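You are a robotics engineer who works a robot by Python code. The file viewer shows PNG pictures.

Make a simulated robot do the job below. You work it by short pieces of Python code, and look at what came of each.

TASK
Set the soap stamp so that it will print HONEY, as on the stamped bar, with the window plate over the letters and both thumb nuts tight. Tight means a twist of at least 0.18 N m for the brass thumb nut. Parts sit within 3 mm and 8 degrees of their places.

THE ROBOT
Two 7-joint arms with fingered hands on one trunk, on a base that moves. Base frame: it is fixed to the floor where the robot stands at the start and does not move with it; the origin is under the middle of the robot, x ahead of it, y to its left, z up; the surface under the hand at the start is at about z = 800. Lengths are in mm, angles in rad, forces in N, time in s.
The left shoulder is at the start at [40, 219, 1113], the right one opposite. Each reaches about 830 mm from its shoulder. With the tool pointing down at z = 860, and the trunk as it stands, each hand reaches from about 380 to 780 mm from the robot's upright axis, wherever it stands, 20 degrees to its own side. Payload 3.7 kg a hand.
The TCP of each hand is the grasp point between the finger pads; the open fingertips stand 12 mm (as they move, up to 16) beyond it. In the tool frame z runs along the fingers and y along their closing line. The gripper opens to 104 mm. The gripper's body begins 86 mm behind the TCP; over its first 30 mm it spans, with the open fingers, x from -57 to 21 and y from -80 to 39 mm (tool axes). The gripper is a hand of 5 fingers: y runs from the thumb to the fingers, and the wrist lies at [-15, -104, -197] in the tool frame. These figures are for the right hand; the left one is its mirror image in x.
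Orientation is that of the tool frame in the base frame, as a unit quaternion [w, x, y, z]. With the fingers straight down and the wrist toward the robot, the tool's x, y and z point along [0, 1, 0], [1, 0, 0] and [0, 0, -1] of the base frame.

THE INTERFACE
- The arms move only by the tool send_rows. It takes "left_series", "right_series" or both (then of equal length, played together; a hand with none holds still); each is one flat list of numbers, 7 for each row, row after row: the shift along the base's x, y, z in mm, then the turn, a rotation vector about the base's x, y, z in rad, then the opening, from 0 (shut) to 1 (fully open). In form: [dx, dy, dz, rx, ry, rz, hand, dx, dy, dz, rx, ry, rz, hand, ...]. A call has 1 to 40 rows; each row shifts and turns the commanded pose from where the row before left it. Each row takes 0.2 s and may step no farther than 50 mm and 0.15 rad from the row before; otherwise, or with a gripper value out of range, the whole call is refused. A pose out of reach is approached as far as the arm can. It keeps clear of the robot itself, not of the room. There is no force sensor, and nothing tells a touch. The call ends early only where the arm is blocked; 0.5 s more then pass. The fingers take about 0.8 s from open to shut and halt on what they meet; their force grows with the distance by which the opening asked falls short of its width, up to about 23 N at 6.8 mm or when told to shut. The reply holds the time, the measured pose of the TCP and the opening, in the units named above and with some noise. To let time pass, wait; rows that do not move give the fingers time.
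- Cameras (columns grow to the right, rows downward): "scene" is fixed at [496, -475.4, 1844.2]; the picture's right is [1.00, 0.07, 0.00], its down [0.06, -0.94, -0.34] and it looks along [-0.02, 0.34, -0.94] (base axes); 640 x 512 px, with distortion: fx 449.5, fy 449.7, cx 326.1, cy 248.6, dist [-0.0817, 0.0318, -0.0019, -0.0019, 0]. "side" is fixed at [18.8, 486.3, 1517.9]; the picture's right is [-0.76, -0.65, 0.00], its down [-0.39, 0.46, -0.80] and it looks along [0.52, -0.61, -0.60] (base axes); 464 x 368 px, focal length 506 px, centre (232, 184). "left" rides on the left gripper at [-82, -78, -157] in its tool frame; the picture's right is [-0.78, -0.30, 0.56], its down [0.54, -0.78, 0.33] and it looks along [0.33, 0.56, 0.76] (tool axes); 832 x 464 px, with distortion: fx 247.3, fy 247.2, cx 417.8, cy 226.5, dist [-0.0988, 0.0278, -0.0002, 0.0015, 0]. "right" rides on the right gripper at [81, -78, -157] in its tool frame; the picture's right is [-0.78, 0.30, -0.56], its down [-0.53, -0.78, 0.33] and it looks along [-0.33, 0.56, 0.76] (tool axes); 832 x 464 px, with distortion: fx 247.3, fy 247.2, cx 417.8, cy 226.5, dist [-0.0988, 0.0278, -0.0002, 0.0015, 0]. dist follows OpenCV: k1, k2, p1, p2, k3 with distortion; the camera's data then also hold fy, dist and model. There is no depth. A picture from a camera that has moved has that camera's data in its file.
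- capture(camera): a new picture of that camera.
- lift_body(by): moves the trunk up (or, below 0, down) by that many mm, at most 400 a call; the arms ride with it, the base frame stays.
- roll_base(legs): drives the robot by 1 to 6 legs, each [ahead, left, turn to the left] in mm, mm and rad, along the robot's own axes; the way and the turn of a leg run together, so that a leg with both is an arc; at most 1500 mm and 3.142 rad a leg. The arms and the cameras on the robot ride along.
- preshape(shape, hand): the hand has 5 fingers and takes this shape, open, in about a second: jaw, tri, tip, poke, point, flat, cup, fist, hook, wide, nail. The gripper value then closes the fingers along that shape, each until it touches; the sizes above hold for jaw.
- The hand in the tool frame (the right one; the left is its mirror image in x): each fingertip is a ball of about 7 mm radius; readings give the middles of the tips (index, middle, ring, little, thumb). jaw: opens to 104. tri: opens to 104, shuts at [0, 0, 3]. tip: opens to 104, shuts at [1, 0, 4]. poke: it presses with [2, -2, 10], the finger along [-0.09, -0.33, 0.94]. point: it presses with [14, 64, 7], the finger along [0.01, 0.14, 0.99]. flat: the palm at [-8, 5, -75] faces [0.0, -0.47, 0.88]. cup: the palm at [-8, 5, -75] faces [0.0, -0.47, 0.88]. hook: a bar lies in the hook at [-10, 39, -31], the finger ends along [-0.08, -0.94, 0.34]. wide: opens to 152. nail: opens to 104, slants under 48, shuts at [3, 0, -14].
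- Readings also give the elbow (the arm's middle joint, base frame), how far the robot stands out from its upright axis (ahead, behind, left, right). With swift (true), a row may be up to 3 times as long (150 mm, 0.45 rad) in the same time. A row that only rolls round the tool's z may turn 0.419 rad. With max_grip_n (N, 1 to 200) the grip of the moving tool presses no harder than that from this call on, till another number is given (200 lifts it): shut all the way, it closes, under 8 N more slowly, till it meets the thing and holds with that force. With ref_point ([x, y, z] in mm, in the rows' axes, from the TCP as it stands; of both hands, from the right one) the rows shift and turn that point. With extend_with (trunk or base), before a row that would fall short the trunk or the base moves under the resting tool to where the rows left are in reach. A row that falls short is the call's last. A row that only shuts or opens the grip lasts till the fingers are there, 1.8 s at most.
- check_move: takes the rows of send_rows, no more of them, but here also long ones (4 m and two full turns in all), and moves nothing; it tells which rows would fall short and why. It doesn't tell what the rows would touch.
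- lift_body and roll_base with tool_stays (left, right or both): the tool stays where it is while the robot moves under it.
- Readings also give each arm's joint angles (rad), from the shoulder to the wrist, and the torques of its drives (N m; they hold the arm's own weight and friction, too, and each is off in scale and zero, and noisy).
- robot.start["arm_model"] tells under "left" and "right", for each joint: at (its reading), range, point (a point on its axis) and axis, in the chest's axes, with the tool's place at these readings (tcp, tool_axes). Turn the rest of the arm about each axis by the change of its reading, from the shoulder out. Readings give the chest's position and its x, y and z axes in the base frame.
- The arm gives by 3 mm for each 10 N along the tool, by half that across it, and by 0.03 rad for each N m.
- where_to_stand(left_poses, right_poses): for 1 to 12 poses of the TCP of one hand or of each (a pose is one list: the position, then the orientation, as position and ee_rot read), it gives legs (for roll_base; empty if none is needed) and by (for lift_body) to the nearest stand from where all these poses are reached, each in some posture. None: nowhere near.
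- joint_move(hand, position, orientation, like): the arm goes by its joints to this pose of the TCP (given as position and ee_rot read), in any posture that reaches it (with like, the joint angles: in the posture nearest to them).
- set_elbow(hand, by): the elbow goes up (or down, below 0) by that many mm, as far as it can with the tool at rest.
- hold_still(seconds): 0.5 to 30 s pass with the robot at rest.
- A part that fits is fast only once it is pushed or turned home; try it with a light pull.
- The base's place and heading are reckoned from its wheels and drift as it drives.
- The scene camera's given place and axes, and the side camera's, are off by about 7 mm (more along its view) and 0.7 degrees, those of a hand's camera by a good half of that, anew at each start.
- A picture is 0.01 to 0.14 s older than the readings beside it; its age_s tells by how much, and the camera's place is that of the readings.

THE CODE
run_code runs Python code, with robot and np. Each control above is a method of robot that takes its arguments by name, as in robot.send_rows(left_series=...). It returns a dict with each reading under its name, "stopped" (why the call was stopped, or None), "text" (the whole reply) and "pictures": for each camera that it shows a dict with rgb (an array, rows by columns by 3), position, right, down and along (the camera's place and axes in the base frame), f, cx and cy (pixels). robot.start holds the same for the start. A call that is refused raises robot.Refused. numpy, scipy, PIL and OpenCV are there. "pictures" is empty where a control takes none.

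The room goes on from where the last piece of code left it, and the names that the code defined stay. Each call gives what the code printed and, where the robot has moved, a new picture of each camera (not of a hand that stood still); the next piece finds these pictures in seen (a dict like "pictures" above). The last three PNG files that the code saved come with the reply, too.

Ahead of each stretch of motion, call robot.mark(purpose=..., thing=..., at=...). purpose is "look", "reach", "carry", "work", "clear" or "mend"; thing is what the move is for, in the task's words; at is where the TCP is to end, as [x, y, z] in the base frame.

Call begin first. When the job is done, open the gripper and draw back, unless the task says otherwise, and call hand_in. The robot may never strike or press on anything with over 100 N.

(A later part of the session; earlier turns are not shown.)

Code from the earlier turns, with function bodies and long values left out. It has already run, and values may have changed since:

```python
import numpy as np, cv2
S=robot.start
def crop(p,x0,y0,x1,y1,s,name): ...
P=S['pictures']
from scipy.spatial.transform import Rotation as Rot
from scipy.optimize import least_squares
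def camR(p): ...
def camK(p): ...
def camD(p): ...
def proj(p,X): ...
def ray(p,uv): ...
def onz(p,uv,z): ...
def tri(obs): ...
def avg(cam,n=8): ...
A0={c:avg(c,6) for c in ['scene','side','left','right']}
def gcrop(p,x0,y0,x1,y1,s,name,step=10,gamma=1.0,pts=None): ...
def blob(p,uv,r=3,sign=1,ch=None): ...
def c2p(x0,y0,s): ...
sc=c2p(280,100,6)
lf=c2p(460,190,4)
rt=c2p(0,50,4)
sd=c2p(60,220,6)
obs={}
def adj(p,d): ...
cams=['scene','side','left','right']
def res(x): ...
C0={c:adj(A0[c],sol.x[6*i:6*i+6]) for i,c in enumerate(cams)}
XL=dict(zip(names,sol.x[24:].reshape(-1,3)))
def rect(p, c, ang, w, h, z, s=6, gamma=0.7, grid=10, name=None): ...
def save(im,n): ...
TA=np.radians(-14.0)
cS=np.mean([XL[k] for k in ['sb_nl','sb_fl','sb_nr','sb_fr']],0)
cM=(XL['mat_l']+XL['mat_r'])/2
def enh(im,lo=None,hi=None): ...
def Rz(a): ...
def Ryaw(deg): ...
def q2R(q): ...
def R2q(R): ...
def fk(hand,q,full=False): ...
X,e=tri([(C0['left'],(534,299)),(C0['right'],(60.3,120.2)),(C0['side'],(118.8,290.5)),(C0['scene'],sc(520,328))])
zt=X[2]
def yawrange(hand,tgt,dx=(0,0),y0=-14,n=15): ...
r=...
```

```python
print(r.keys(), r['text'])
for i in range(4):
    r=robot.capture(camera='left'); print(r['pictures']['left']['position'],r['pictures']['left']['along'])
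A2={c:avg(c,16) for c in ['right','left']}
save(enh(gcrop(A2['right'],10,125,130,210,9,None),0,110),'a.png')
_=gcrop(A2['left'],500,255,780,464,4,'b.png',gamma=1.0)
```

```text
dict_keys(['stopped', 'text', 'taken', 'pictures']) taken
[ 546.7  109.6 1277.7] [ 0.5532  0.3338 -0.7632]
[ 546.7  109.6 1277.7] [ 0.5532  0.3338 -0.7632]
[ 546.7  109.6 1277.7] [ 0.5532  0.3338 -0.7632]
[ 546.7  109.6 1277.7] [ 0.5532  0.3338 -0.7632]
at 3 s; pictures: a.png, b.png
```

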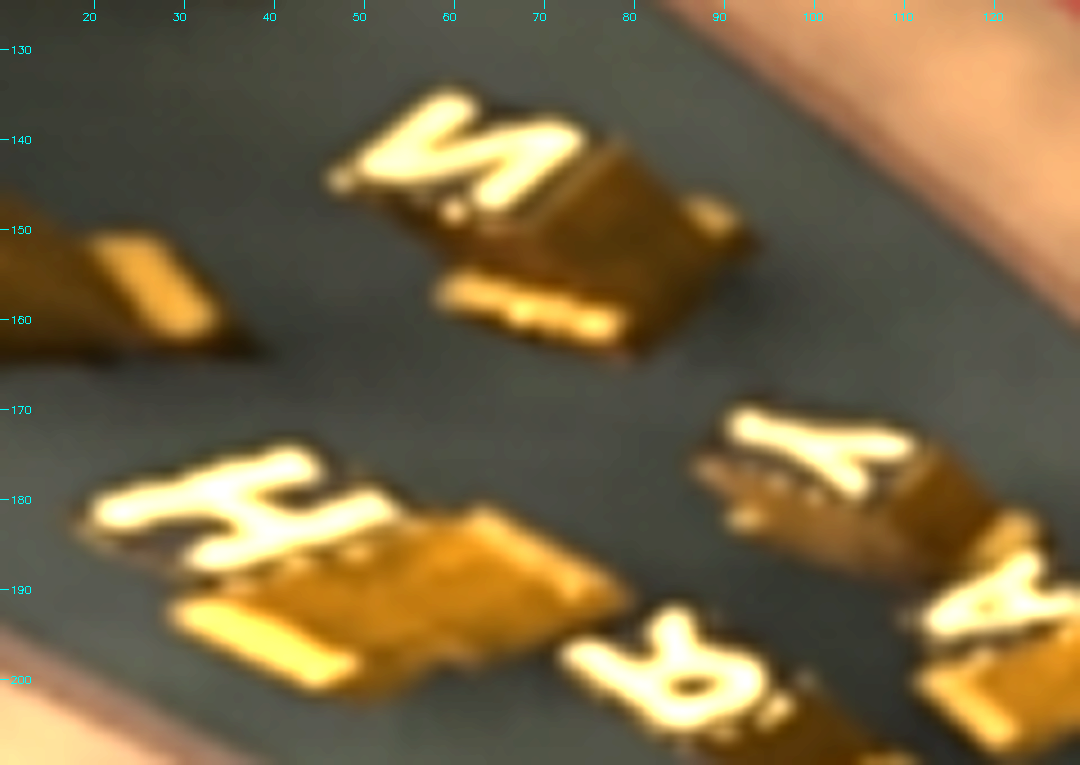

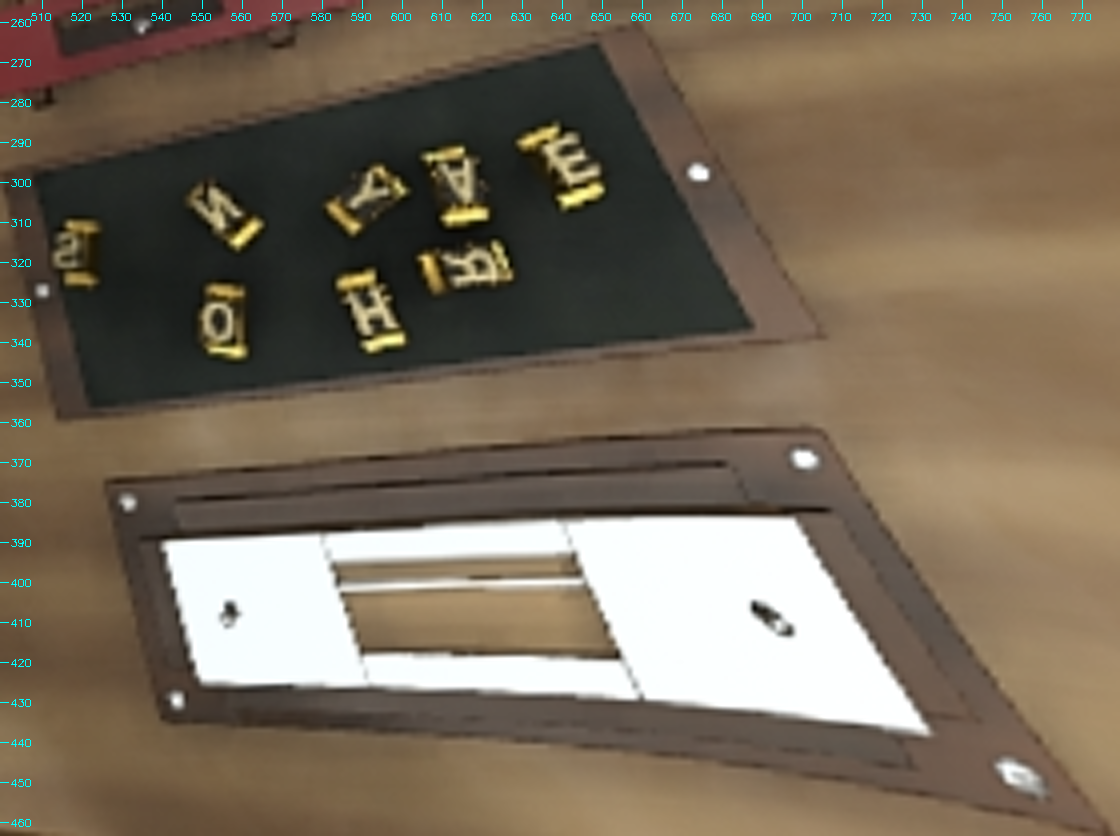

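```python
def find(p,keys,r=3):
    o={}
    for k in keys:
        uv=proj(p,XL[k])
        if not(6<uv[0]<p['rgb'].shape[1]-7 and 6<uv[1]<p['rgb'].shape[0]-7): continue
        rr=r if not isinstance(r,dict) else r[k]
        o[k]=blob(p,uv,rr,-1,0) if k.startswith('ph') else blob(p,uv,rr)
    return o
def pnp(p,o,sp=3,sr=.008,verbose=True):
    ks=list(o)
    def f(d):
        q=adj(p,d); return np.r_[np.ravel([(proj(q,XL[k])-o[k])/.3 for k in ks]),d[:3]/sp,d[3:]/sr]
    s=least_squares(f,np.zeros(6),loss='soft_l1',x_scale=[1,1,1,.003,.003,.003]); q=adj(p,s.x)
    if verbose: print('pnp',s.x[:3].round(2),s.x[3:].round(4),{k:(proj(q,XL[k])-o[k]).round(1).tolist() for k in ks})
    return q
LM=['sb_nl','sb_fl','sb_nr','sb_fr','mat_r','mat_l','rest','ph_l','ph_r']
o2=find(A2['left'],LM,5); L2=pnp(A2['left'],o2)
c0=cM+np.array([-2,-15,0])
save(np.vstack([rect(L2,c0+np.array([-10,0,0]),TA,160,80,z,7,gamma=.8) for z in (812,839.8)]),'a.png')
cS2=cS.copy()
save(rect(L2,cS2,TA,200,60,827,6,gamma=1.5),'b.png')
```

```text
pnp [-0.06  2.63  2.42] [ 0.0035 -0.0033  0.0022] {'sb_nl': [0.2, -1.0], 'sb_fl': [-0.1, 0.0], 'sb_nr': [0.1, 0.3], 'sb_fr': [-0.7, 0.1], 'mat_r': [-0.1, -0.2], 'mat_l': [0.3, 0.3], 'rest': [0.0, -0.3], 'ph_l': [-0.2, 0.1], 'ph_r': [0.1, -0.0]}
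at 3 s; pictures: a.png, b.png
```

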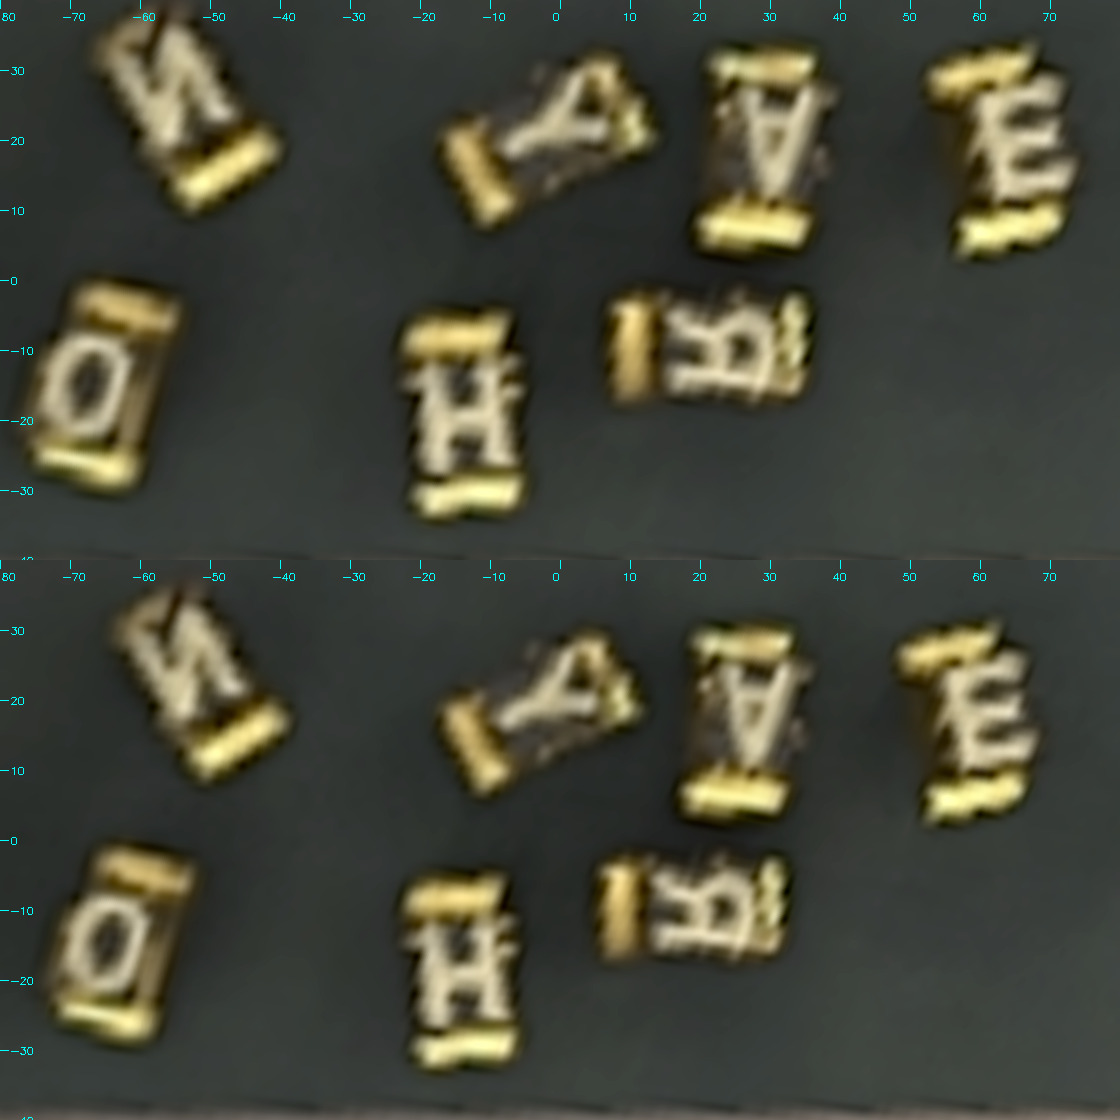

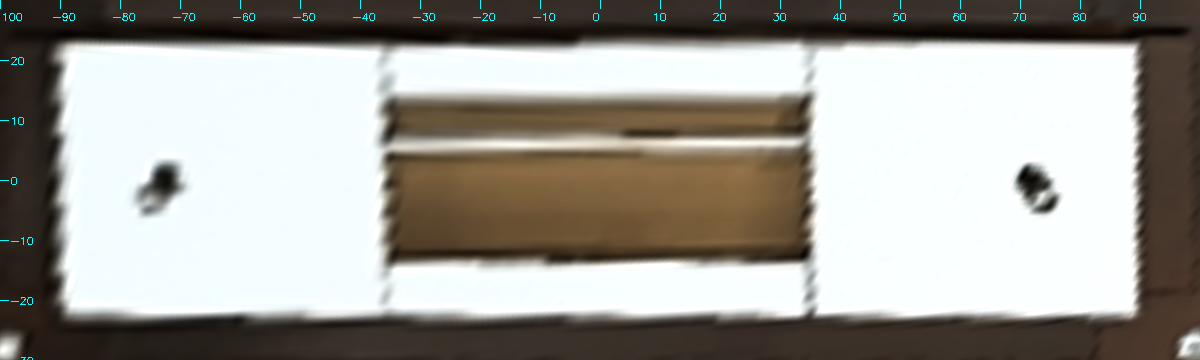

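```python
U=np.array([np.sin(TA),-np.cos(TA),0]); V=np.array([np.cos(TA),np.sin(TA),0]); Z=np.array([0,0,1.])
cR=c0+np.array([-10,0,0]); cR[2]=0
LET={'Y':(cR-2*U+19.8*V,-78.5),'E':(cR+62.3*U+18.6*V,-14+11-180),'N':(cR-54*U+24.5*V,-14+34),'O':(cR-64.8*U-15.2*V,-14-14),'H':(cR-14*U-19.2*V,-14+5-180),
     'A':(cR+27.7*U+19.2*V,-14-180),'R':(cR+21.3*U-9.3*V,-104)}
for k,v in LET.items(): print(k,v[0].round(1),v[1])
CMD={'left':dict(p=np.array([625.,191.,1120.3]),yaw=0.,g=1.,tilt=np.zeros(3)),'right':dict(p=np.array([554.4,-258.,1125.8]),yaw=0.,g=1.,tilt=np.zeros(3))}
def Rof(c): return Rot.from_rotvec(c['tilt']).as_matrix()@Ryaw(c['yaw'])
def plan(hand,wps,step=40,rstep=.14,ease=True,start=None):
    # wps: list of dicts with any of p,yaw,g,tilt,n ; returns states
    cur=dict(CMD[hand] if start is None else start); st=[cur]
    for w in wps:
        nx=dict(cur); nx.update({k:(np.array(v,float) if k in('p','tilt') else v) for k,v in w.items() if k in('p','yaw','g','tilt')})
        if 'd' in w: nx['p']=cur['p']+np.array(w['d'],float)
        d=np.linalg.norm(nx['p']-cur['p']); a=abs(np.radians(nx['yaw']-cur['yaw']))+np.linalg.norm(nx['tilt']-cur['tilt'])
        n=w.get('n') or max(1,int(np.ceil(max(d/w.get('step',step),a/w.get('rstep',rstep))-1e-9)))
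        for i in range(1,n+1):
            t=i/n; st.append({k:cur[k]+(nx[k]-cur[k])*t for k in('p','yaw','g','tilt')})
        cur=nx
    return st
def torows(st):
    rows=[]
    for a,b in zip(st[:-1],st[1:]):
        rows.append(list(b['p']-a['p'])+list(Rot.from_matrix(Rof(b)@Rof(a).T).as_rotvec())+[min(1,max(0,b['g']))])
    return rows
def flat(rows): return [float(x) for r in rows for x in r]
def chk(hand,wps,**k):
    rows=torows(plan(hand,wps,**k)); print(len(rows),robot.check_move(**{hand+'_series':flat(rows)})['text'].split('\n')[0][:400])
LOG=[]
def report(r,hand):
    c=CMD[hand]; p=np.array(r[hand+'_position']); e=Rot.from_matrix(q2R(r[hand+'_ee_rot'])@Rof(c).T).as_rotvec()
    print(hand,'t',r['t'],'cmd',c['p'].round(1),round(c['yaw'],1),'err',(p-c['p']).round(1),e.round(3),'w',r[hand+'_gripper_width'],'stop',r['stopped'])
def go(hand,wps,quiet=False,step=40,rstep=.14,**kw):
    global last
    st=plan(hand,wps,step=step,rstep=rstep); rows=torows(st)
    for i in range(0,len(rows),40):
        r=robot.send_rows(**{hand+'_series':flat(rows[i:i+40])},**kw); CMD[hand]=st[min(i+40,len(rows))]; last=r; LOG.append((hand,dict(CMD[hand]),{k:v for k,v in r.items() if k!='pictures'}))
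        if r['stopped'] or 'short' in r['text']: print('!!!',r['text']); raise RuntimeError('stopped')
    if not quiet: report(r,hand)
    return r
pY=LET['Y'][0]
chk('left',[dict(p=pY+[20,35,960],yaw=-100,g=.5),dict(p=pY+[0,0,875],yaw=-168.5,g=.2),dict(p=pY+[0,0,833])])
```

```text
Y [572.8  88.    0. ] -78.5
E [556.1  25.9   0. ] -183
N [590.  137.3   0. ] 20
O [554.  157.4   0. ] -28
H [537.9 109.1   0. ] -189
A [565.   59.4   0. ] -194
R [538.9  72.5   0. ] -104
24 every row is in reach
at 3 s; pictures: scene, side
```

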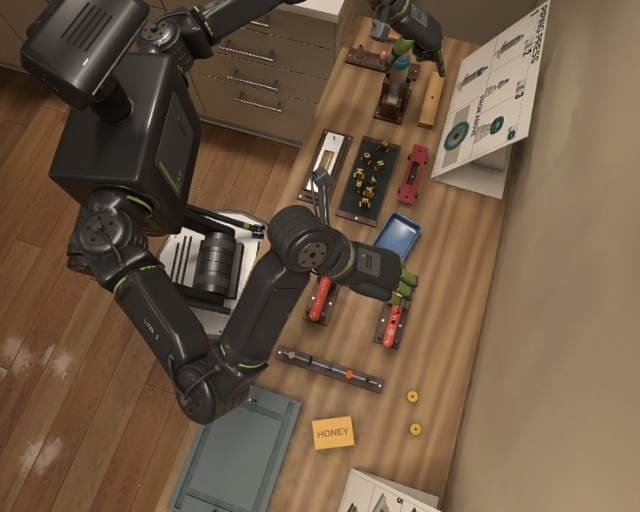

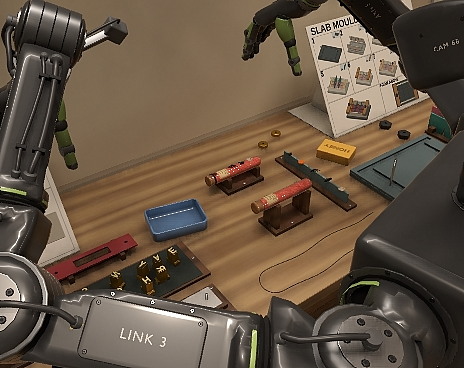

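```python
robot.mark(purpose='reach',thing='letter Y',at=[573,88,833])
r=go('left',[dict(p=pY+[5,12,925],yaw=-85,g=.4)])
print(r['left_fingertips'],r['left_joint angles'])
V1=avg('left',8); print(V1['position'])
save(V1['rgb'],'a.png')
```

```text
left t 6.0 cmd [577.8 100.  925. ] -85.0 err [-1.9 -0.6  1.2] [0.002 0.004 0.003] w 40.1 stop None
[[0.3, 28.6, 4.5], [8.8, -4.1, -46.7], [24.6, -6.9, -54.5], [35.5, -8.0, -62.5], [0.2, -28.8, 2.7]] [1.253, 0.59, -1.016, 1.464, 1.674, -1.407, -0.698]
[ 488.8  170.  1084.3]
at 6 s; pictures: scene, left, side, a.png
```

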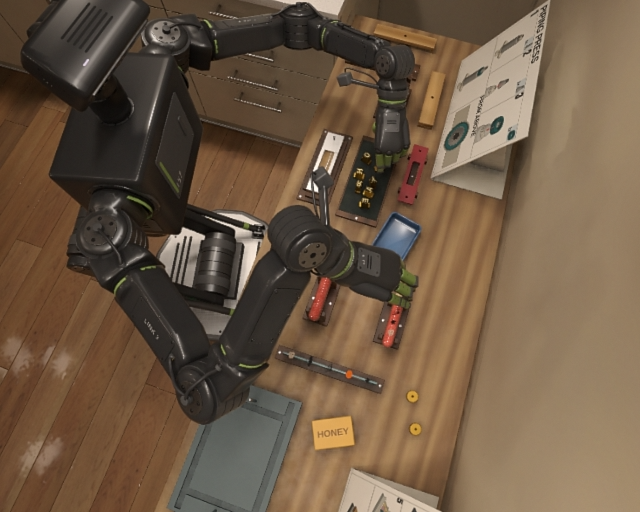

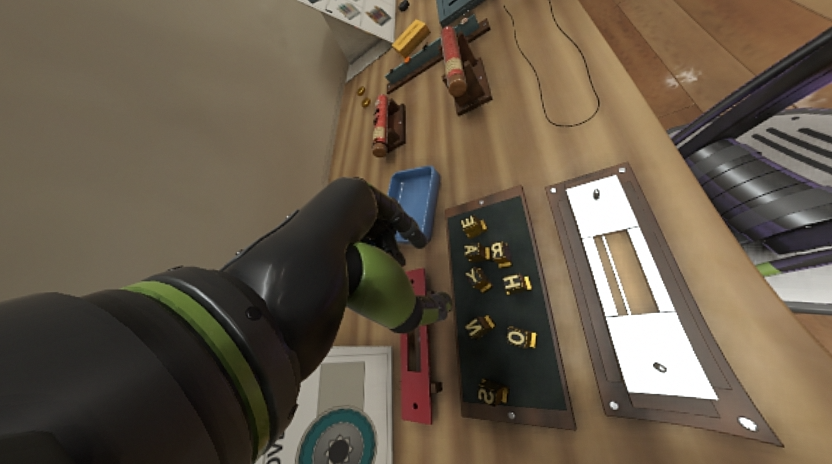

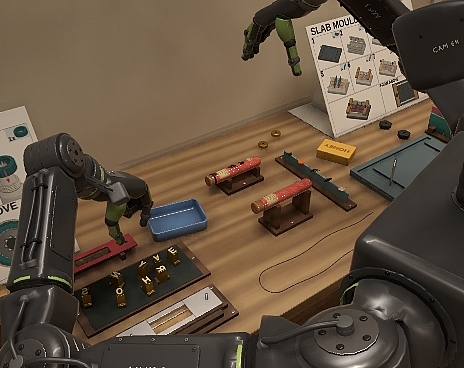

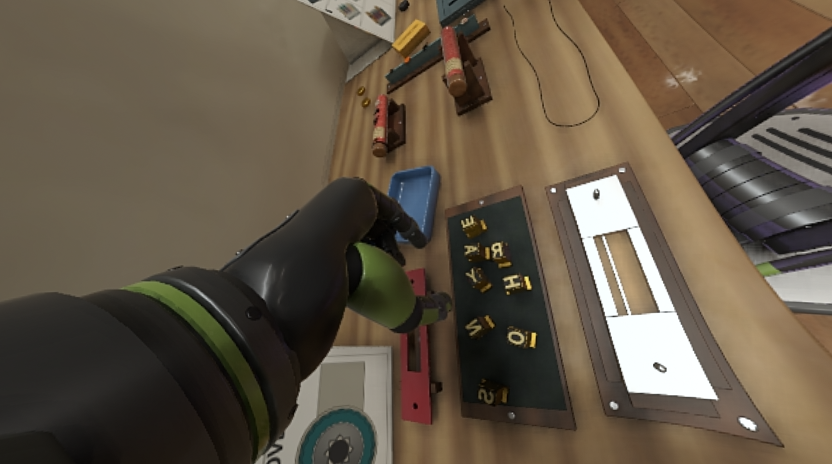

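```python
oV1=find(V1,['sb_nl','sb_fl','sb_nr','sb_fr','mat_r','mat_l','ph_l'],{'sb_nl':12,'sb_fl':7,'sb_nr':6,'sb_fr':6,'mat_r':5,'mat_l':6,'ph_l':5}); print(oV1)
LV1=pnp(V1,oV1)
save(rect(LV1,cS2,TA,200,70,827,6,gamma=1.5),'a.png')
_=gcrop(V1,560,170,730,410,5,'b.png',gamma=1.3)
save(enh(gcrop(V1,450,205,545,410,6,None),0,150),'c.png')
```

```text
{'sb_nl': array([747.40196798, 423.19472081]), 'sb_fl': array([613.24363657, 404.85675151]), 'sb_nr': array([612.51129508, 181.91686002]), 'sb_fr': array([553.05490508, 189.81129931]), 'mat_r': array([481.15367232, 202.07344633]), 'mat_l': array([511.98113208, 414.66373166]), 'ph_l': array([414.97981996, 405.68404392])}
pnp [-0.83  2.47 -0.87] [0.0153 0.0279 0.0043] {'sb_nl': [-0.1, -0.3], 'sb_fl': [0.4, 1.0], 'sb_nr': [9.8, -13.7], 'sb_fr': [0.2, 0.3], 'mat_r': [-0.2, 0.2], 'mat_l': [-0.4, -0.1], 'ph_l': [-0.0, 0.1]}
at 6 s; pictures: a.png, b.png, c.png
```

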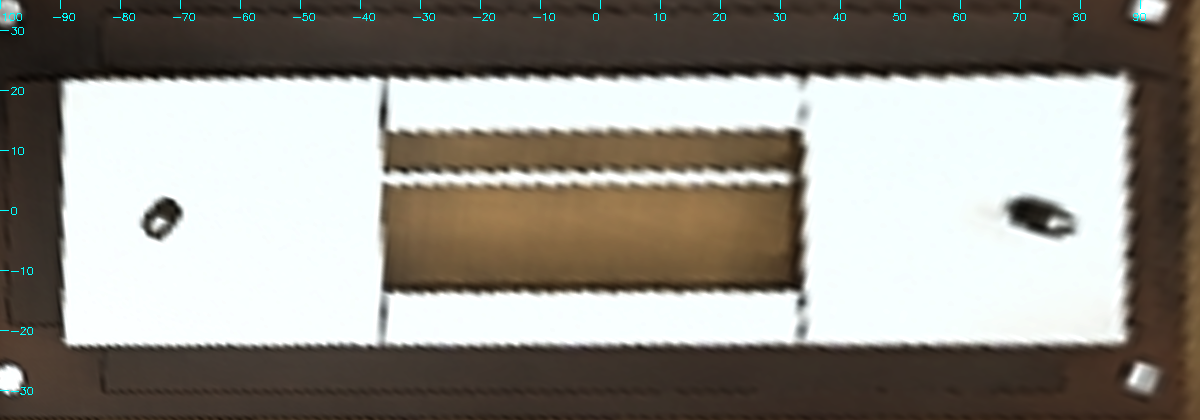

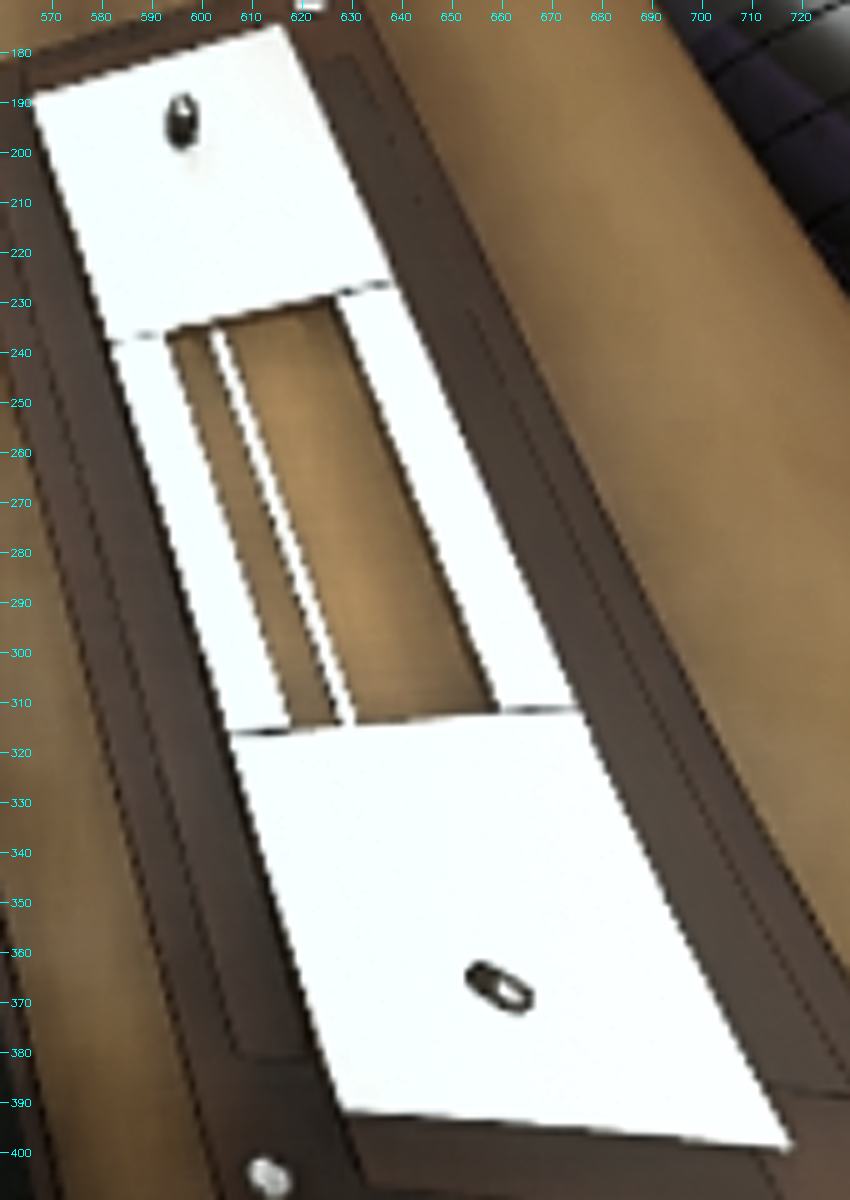

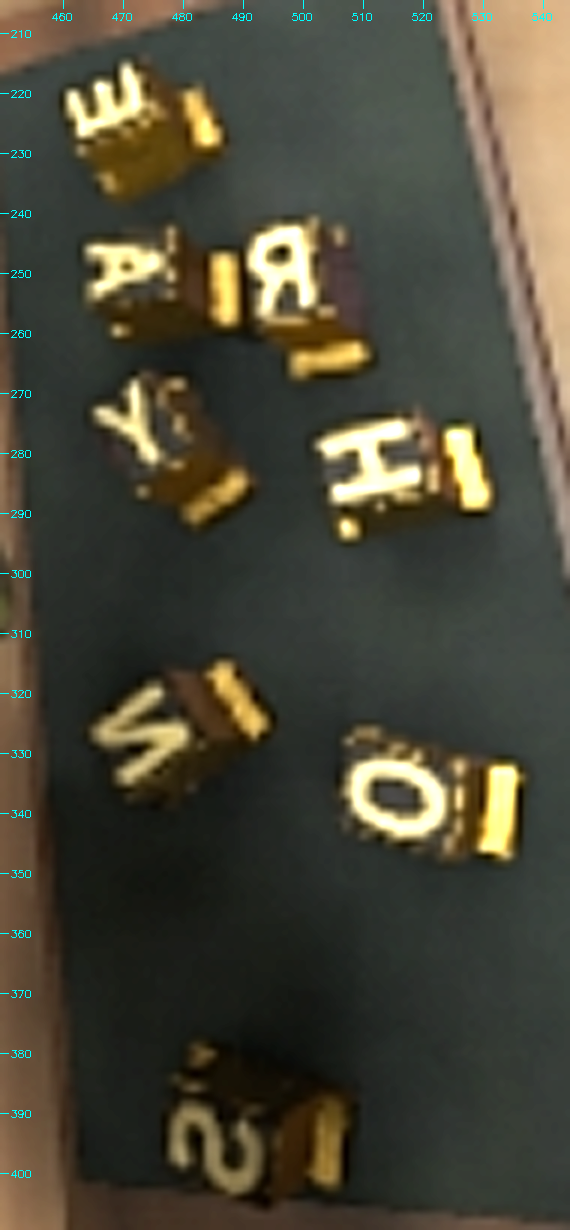

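```python
lastV1=last
SD1=avg('side',4); SC1=avg('scene',4)
r=go('left',[dict(p=pY+[0,0,868],yaw=-168.5,g=.21)])
print(r['left_fingertips'],r['left_joint angles'])
V2=avg('left',8); print(V2['position']); lastV2=last
SD2=avg('side',4); SC2=avg('scene',4)
```

```text
left t 9.4 cmd [572.8  88.  868. ] -168.5 err [-1.8  0.1 -0.4] [ 0.001  0.004 -0.001] w 23.9 stop None
[[0.2, 18.3, 3.9], [8.8, -4.1, -46.7], [24.6, -6.9, -54.5], [36.4, -8.7, -61.2], [0.7, -18.7, 3.1]] [1.443, 0.11, -1.417, 0.677, 1.861, -2.011, -2.274]
[ 632.   183.  1023.9]
at 9 s; pictures: scene, left, side
```

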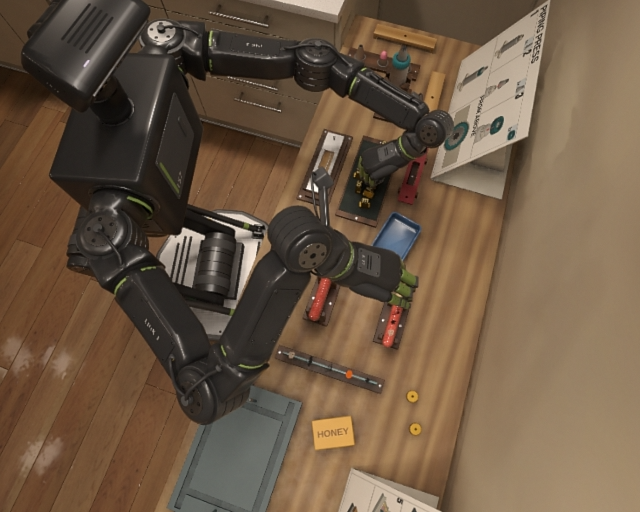

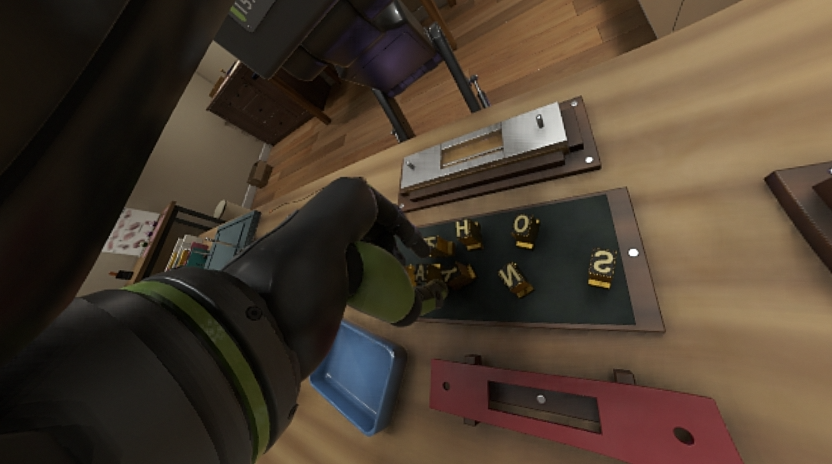

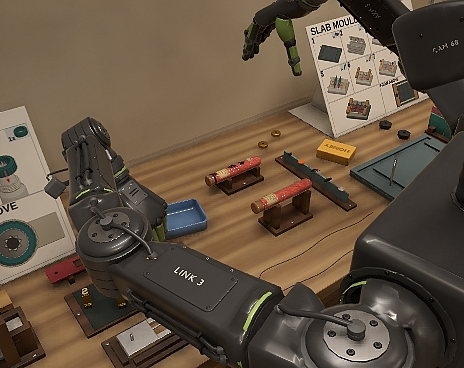

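```python
_=gcrop(V2,390,85,620,225,5,'a.png',gamma=.8)
_=gcrop(V2,390,185,670,335,4,'b.png',gamma=.6)
_=gcrop(V2,420,340,760,464,3,'c.png',gamma=.8)
```

```text
at 9 s; pictures: a.png, b.png, c.png
```

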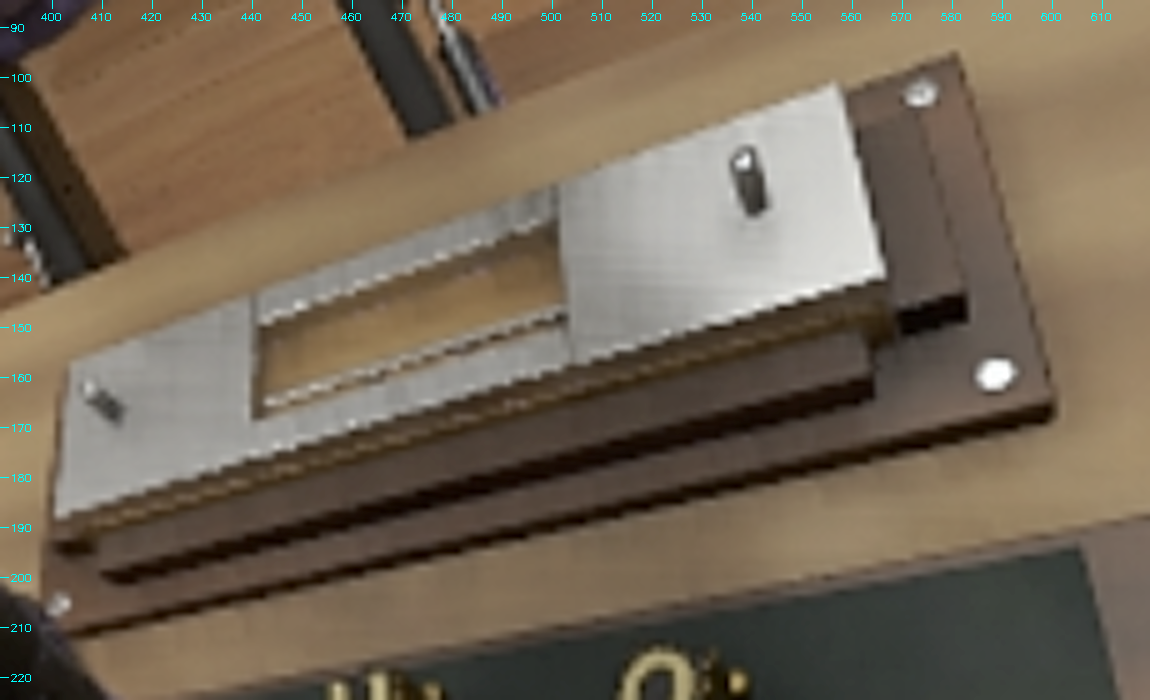

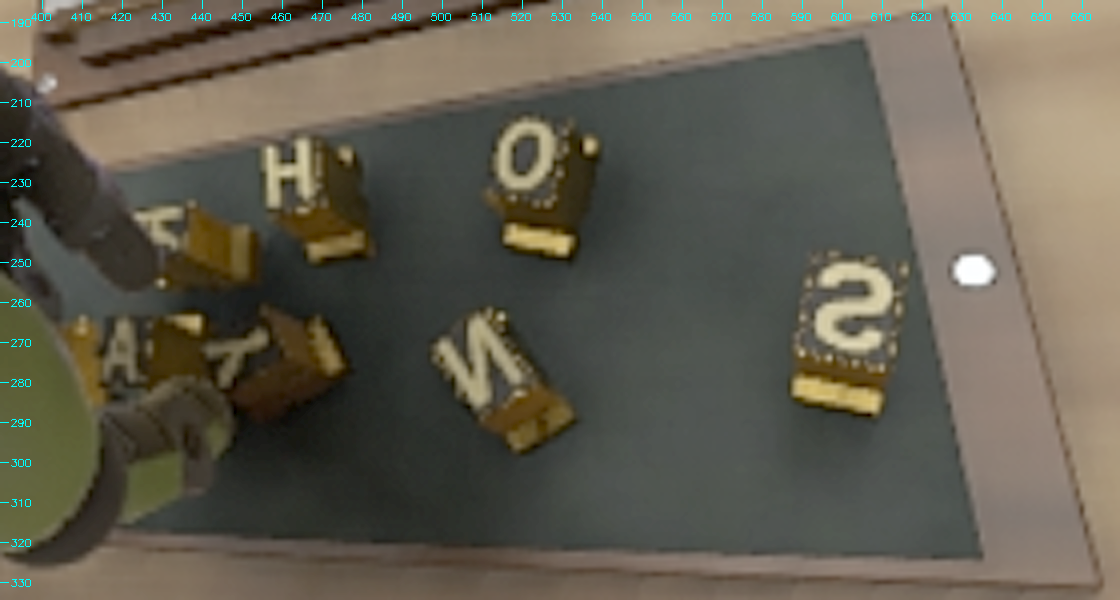

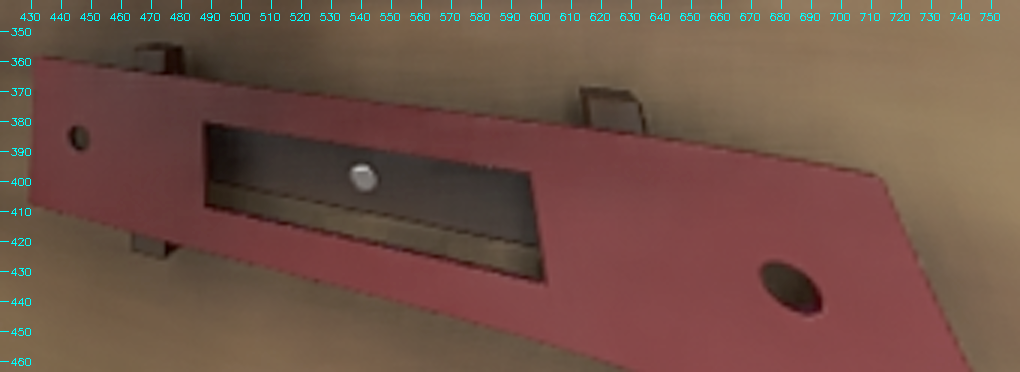

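```python
CAMT={'left':(np.array([-82,-78,-157.]),None),'right':(np.array([81,-78,-157.]),None)}
# nominal camera axes in the tool frame, from start data
for h in ('left','right'):
    Rt=q2R(S[h+'_ee_rot']); print(h,(camR(P[h])@Rt).round(4),(Rt.T@(P[h]['position']-np.array(S[h+'_position']))).round(1))
for p,l in ((V1,lastV1),(V2,lastV2)):
    Rt=q2R(l['left_ee_rot']); print((camR(p)@Rt).round(4),(Rt.T@(p['position']-np.array(l['left_position']))).round(1))
def mount(p,d):  # d in camera frame: shift, rotvec
    q=dict(p); R=camR(p); q['position']=np.array(p['position'])+R.T@d[:3]
    q['right'],q['down'],q['along']=Rot.from_rotvec(d[3:]).as_matrix()@R; return q
va=c2p(390,85,5); vb=c2p(390,185,4); vc=c2p(420,340,3); v1=c2p(560,170,5); a2=c2p(500,255,4)
VIEWS=[]
def addview(name,p,kind,o,pre=False): VIEWS.append(dict(name=name,p=p,kind=kind,o={k:np.array(v,float) for k,v in o.items()},pre=pre))
for c in cams:
    o={k:d[c] for k,d in obs.items() if c in d}
    if c=='scene': o['sb_nl']=np.array(sc(272,190))
    if c=='right': o.pop('rail_f')
    if c=='left': o.update(t_nl=lf(276,769),t_fl=lf(247,645),t_nr=lf(861,729),t_fr=lf(783,573))
    if c=='right': o.update(t_nr=rt(130,839),t_fr=rt(383,735))
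    if c=='side': o.update(t_nr=sd(977,495),t_fr=sd(893,400))
    addview('A0'+c,A0[c],c,o,pre=True)
o=dict(o2); o.update(t_nl=a2(201,682),t_fl=a2(162,542),t_nr=a2(932,735),t_fr=a2(797,517),m_nl=a2(88,406),m_nr=a2(754,326),m_fr=a2(600,42),m_fl=a2(37,176)); addview('A2',A2['left'],'left',o)
o=dict(oV1); o['sb_nr']=blob(V1,(622,169),4); o.update(t_nl=v1(793,1149),t_fl=v1(341,1109),t_nr=v1(281,24),t_fr=v1(32,96)); addview('V1',V1,'left',o)
o=dict(sb_nl=blob(V2,va(921,93),5),sb_fl=blob(V2,va(995,373),6),sb_fr=blob(V2,va(58,603),3),mat_l=blob(V2,vb(973,269),8),rest=blob(V2,vc(362,177),7),
 ph_l=blob(V2,vc(791,287),14,-1,0),ph_r=blob(V2,vc(79,137),7,-1,0),t_nl=va(836,82),t_fl=va(886,275),t_nr=va(69,361),t_fr=va(54,514),m_nl=vb(863,37),m_fl=vb(983,559))
addview('V2',V2,'left',o)
def BA(verbose=True):
    global MD,XL,BX
    names=sorted({k for v in VIEWS for k in v['o'] if sum(k in w['o'] for w in VIEWS)>1})
    X0=np.array([XL[k] if k in XL else tri([(v['p'],v['o'][k]) for v in VIEWS if k in v['o']])[0] for k in names])
    hv=[i for i,v in enumerate(VIEWS) if v['kind'] in('left','right')]
    n0=24+3+6*len(hv)
    def cam(x,i):
        v=VIEWS[i]; j=cams.index(v['kind']); q=mount(v['p'],x[6*j:6*j+6])
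        if i in hv:
            k=27+6*hv.index(i); d=x[k:k+6].copy()
            if v['pre']: d=d+np.array([x[24],x[25],0,0,0,x[26]])
            q=adj(q,d)
        return q
    def res(x):
        X=dict(zip(names,x[n0:].reshape(-1,3))); r=[]
        for i,v in enumerate(VIEWS):
            ks=[k for k in v['o'] if k in X]
            r.append(((proj(cam(x,i),np.array([X[k] for k in ks]))-np.array([v['o'][k] for k in ks]))/.35).ravel())
        for j in range(4):
            s=1 if j<2 else .6
            r+=[x[6*j:6*j+3]/(5*s),x[6*j+3:6*j+6]/(.008*s)]
        r.append(x[24:27]/[1.5,1.5,.002])
        r.append((x[27:n0].reshape(-1,6)/[.5,.5,.5,.0015,.0015,.0015]).ravel())
        for g in (['sb_nl','sb_fl','sb_nr','sb_fr'],['ph_l','ph_r'],['mat_l','mat_r'],['rail_n','rail_f'],['nut1','nut2'],['t_nl','t_fl','t_nr','t_fr']):
            zs=np.array([X[k][2] for k in g]); r.append((zs-zs.mean())/.15)
        return np.concatenate(r)
    s=least_squares(res,np.r_[np.zeros(n0),X0.ravel()],loss='soft_l1',x_scale='jac'); BX=s.x
    MD={c:s.x[6*j:6*j+6] for j,c in enumerate(cams)}; XL=dict(XL); XL.update(zip(names,s.x[n0:].reshape(-1,3)))
    for i,v in enumerate(VIEWS): v['c']=cam(s.x,i)
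    if verbose:
        np.set_printoptions(suppress=True,linewidth=160)
        for c in cams: print(c,MD[c][:3].round(2),MD[c][3:].round(4))
        print('pre',s.x[24:27].round(4))
        for i,v in enumerate(VIEWS):
            e={k:np.linalg.norm(proj(v['c'],XL[k])-uv) for k,uv in v['o'].items() if k in names}
            print(v['name'],'rms %.2f'%np.sqrt(np.mean(np.square(list(e.values())))),{k:round(float(x),1) for k,x in e.items() if x>.7}, s.x[27+6*hv.index(i):33+6*hv.index(i)].round(4) if i in hv else '')
        for k in names: print(k,XL[k].round(1),end='; ')
BA()
```

```text
left [[-0.776  -0.2973  0.5563]
 [ 0.5366 -0.7747  0.3345]
 [ 0.3316  0.5581  0.7607]] [ -84.1  -79.3 -156.9]
right [[-0.7762  0.2943 -0.5575]
 [-0.5346 -0.776   0.3347]
 [-0.3342  0.5579  0.7597]] [  81.1  -77.7 -157. ]
[[-0.7751 -0.295   0.5588]
 [ 0.5349 -0.777   0.3318]
 [ 0.3363  0.556   0.7601]] [ -81.   -78.5 -157.6]
[[-0.7763 -0.2959  0.5566]
 [ 0.5337 -0.7784  0.3307]
 [ 0.3354  0.5537  0.7622]] [ -81.2  -78.  -156.5]
scene [1.27 0.35 4.16] [-0.0083  0.0034  0.0129]
side [-1.59 -0.44 -4.49] [ 0.0046 -0.002   0.0038]
left [-4.27  2.52 -3.44] [ 0.0037  0.0041 -0.0027]
right [-2.69  0.19  1.41] [ 0.0008 -0.0009 -0.0028]
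pre [-0.7268  0.6347 -0.0004]
A0scene rms 0.21 {} 
A0side rms 0.68 {'sb_fr': 1.8, 'rail_f': 1.2} 
A0left rms 0.21 {} [-0.0725  0.0366  0.0944 -0.0006 -0.0002 -0.0005]
A0right rms 0.17 {} [-0.0009  0.0285 -0.0602 -0.      0.0001  0.0003]
A2 rms 0.29 {} [-0.0064  0.0394  0.0765 -0.0001 -0.0002  0.0001]
V1 rms 0.36 {'sb_fr': 0.8} [-0.0373 -0.1332 -0.4829 -0.      0.0004  0.0008]
V2 rms 0.32 {} [ 0.1111 -0.0121  0.2835 -0.0005 -0.0003 -0.0004]
m_fl [638.7 208.5 793.7]; m_nl [542.4 229.5 808.8]; mat_l [591.5 226.8 804.5]; mat_r [535.9  -3.6 804.6]; nut1 [ 685.5 -423.4  808.8]; nut2 [ 693.7 -492.   808.8]; orange [ 541.3 -388.4  832.3]; ph_l [693.9 201.  818.1]; ph_r [659.9  60.6 818.1]; rail_f [ 612.3 -406.   806.7]; rail_n [ 382.  -349.7  806.7]; rest [676.1 130.7 801.5]; sb_fl [504.5 233.2 805. ]; sb_fr [455.4  30.6 805. ]; sb_nl [438.1 249.4 805. ]; sb_nr [389.3  46.8 805. ]; st1 [ 447.1 -218.5  805.4]; st2 [ 611.  -256.5  808.7]; t_fl [490.2 222.1 827.1]; t_fr [447.4  46.6 827.1]; t_nl [445.8 232.5 827.1]; t_nr [403.7  57.4 827.1];
at 9 s; pictures: none, as the robot has not moved
```

```python
for v in VIEWS: v['o'].pop('m_fl',None); v['o'].pop('m_nl',None)
VW={v['name']:v for v in VIEWS}
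tc=np.array([XL[k] for k in('t_nl','t_fl','t_nr','t_fr')]); cS=tc.mean(0)
uu=(tc[2]+tc[3]-tc[0]-tc[1]); print('stamp centre',cS,'len',np.linalg.norm(uu)/2,'wid',np.linalg.norm(tc[1]+tc[3]-tc[0]-tc[2])/2,np.degrees(np.arctan2(uu[1],uu[0]))+90)
TA=np.arctan2(uu[1],uu[0])+np.pi/2; U=np.array([np.sin(TA),-np.cos(TA),0]); V=np.array([np.cos(TA),np.sin(TA),0])
for k in LET: LET[k]=(LET[k][0]+[-1.5,5.5,0],LET[k][1])
LD=dict(w=13.8,l=18.,L=26.,hf=7.,hb=32.)
ZM=805.5
def wire(c,yaw,z0,R=None):
    w,l,L,hf,hb=[LD[k] for k in('w','l','L','hf','hb')]
    prof=[(-L/2,0),(L/2,0),(L/2,hf),(l/2,hf),(l/2,hb),(-l/2,hb),(-l/2,hf),(-L/2,hf)]
    E=[]
    for s in(-1,1):
        for i in range(8): a,b=prof[i],prof[(i+1)%8]; E.append([(a[0],s*w/2,a[1]),(b[0],s*w/2,b[1])])
    for a in prof: E.append([(a[0],-w/2,a[1]),(a[0],w/2,a[1])])
    R=Rz(np.radians(yaw)) if R is None else R
    return np.array(E)@R.T+[c[0],c[1],z0]
def over(p,edges,ctr,half=22,s=10,gamma=.6,col=(0,255,255),lohi=None):
    uv=proj(p,ctr); hx,hy=(half,half) if np.isscalar(half) else half
    x0,y0=int(uv[0])-hx,int(uv[1])-hy
    im=np.pad(p['rgb'],((200,200),(200,200),(0,0)))
    c=cv2.resize(np.ascontiguousarray(im[y0+200:y0+200+2*hy,x0+200:x0+200+2*hx]),None,fx=s,fy=s,interpolation=cv2.INTER_CUBIC)
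    if lohi: c=enh(c,*lohi)
    c=(255*(c/255.)**gamma).astype(np.uint8)
    for e in edges:
        t=np.linspace(0,1,6)[:,None]; q=(proj(p,e[0]*(1-t)+e[1]*t)-[x0,y0]+.5)*s-.5
        cv2.polylines(c,[np.round(q*16).astype(np.int32)],False,col,1,cv2.LINE_AA,4)
    return c
def showlet(k,views,z0=None,**kw):
    c,y=LET[k]; z0=ZM if z0 is None else z0
    return np.hstack([over(p,wire(c,y,z0),np.r_[c[:2],z0+16],**kw) for p in views])
vs=[VW[n]['c'] for n in('A2','V1','V2')]+[dict(VW['A0side']['c'])]
save(np.vstack([showlet(k,vs,half=18,s=9) for k in 'YON']),'a.png')
```

```text
stamp centre [446.76440596 139.65994444 827.11690353] len 180.3551945653155 wid 45.30324764790867 -13.603279532362293
at 9 s; pictures: a.png
```

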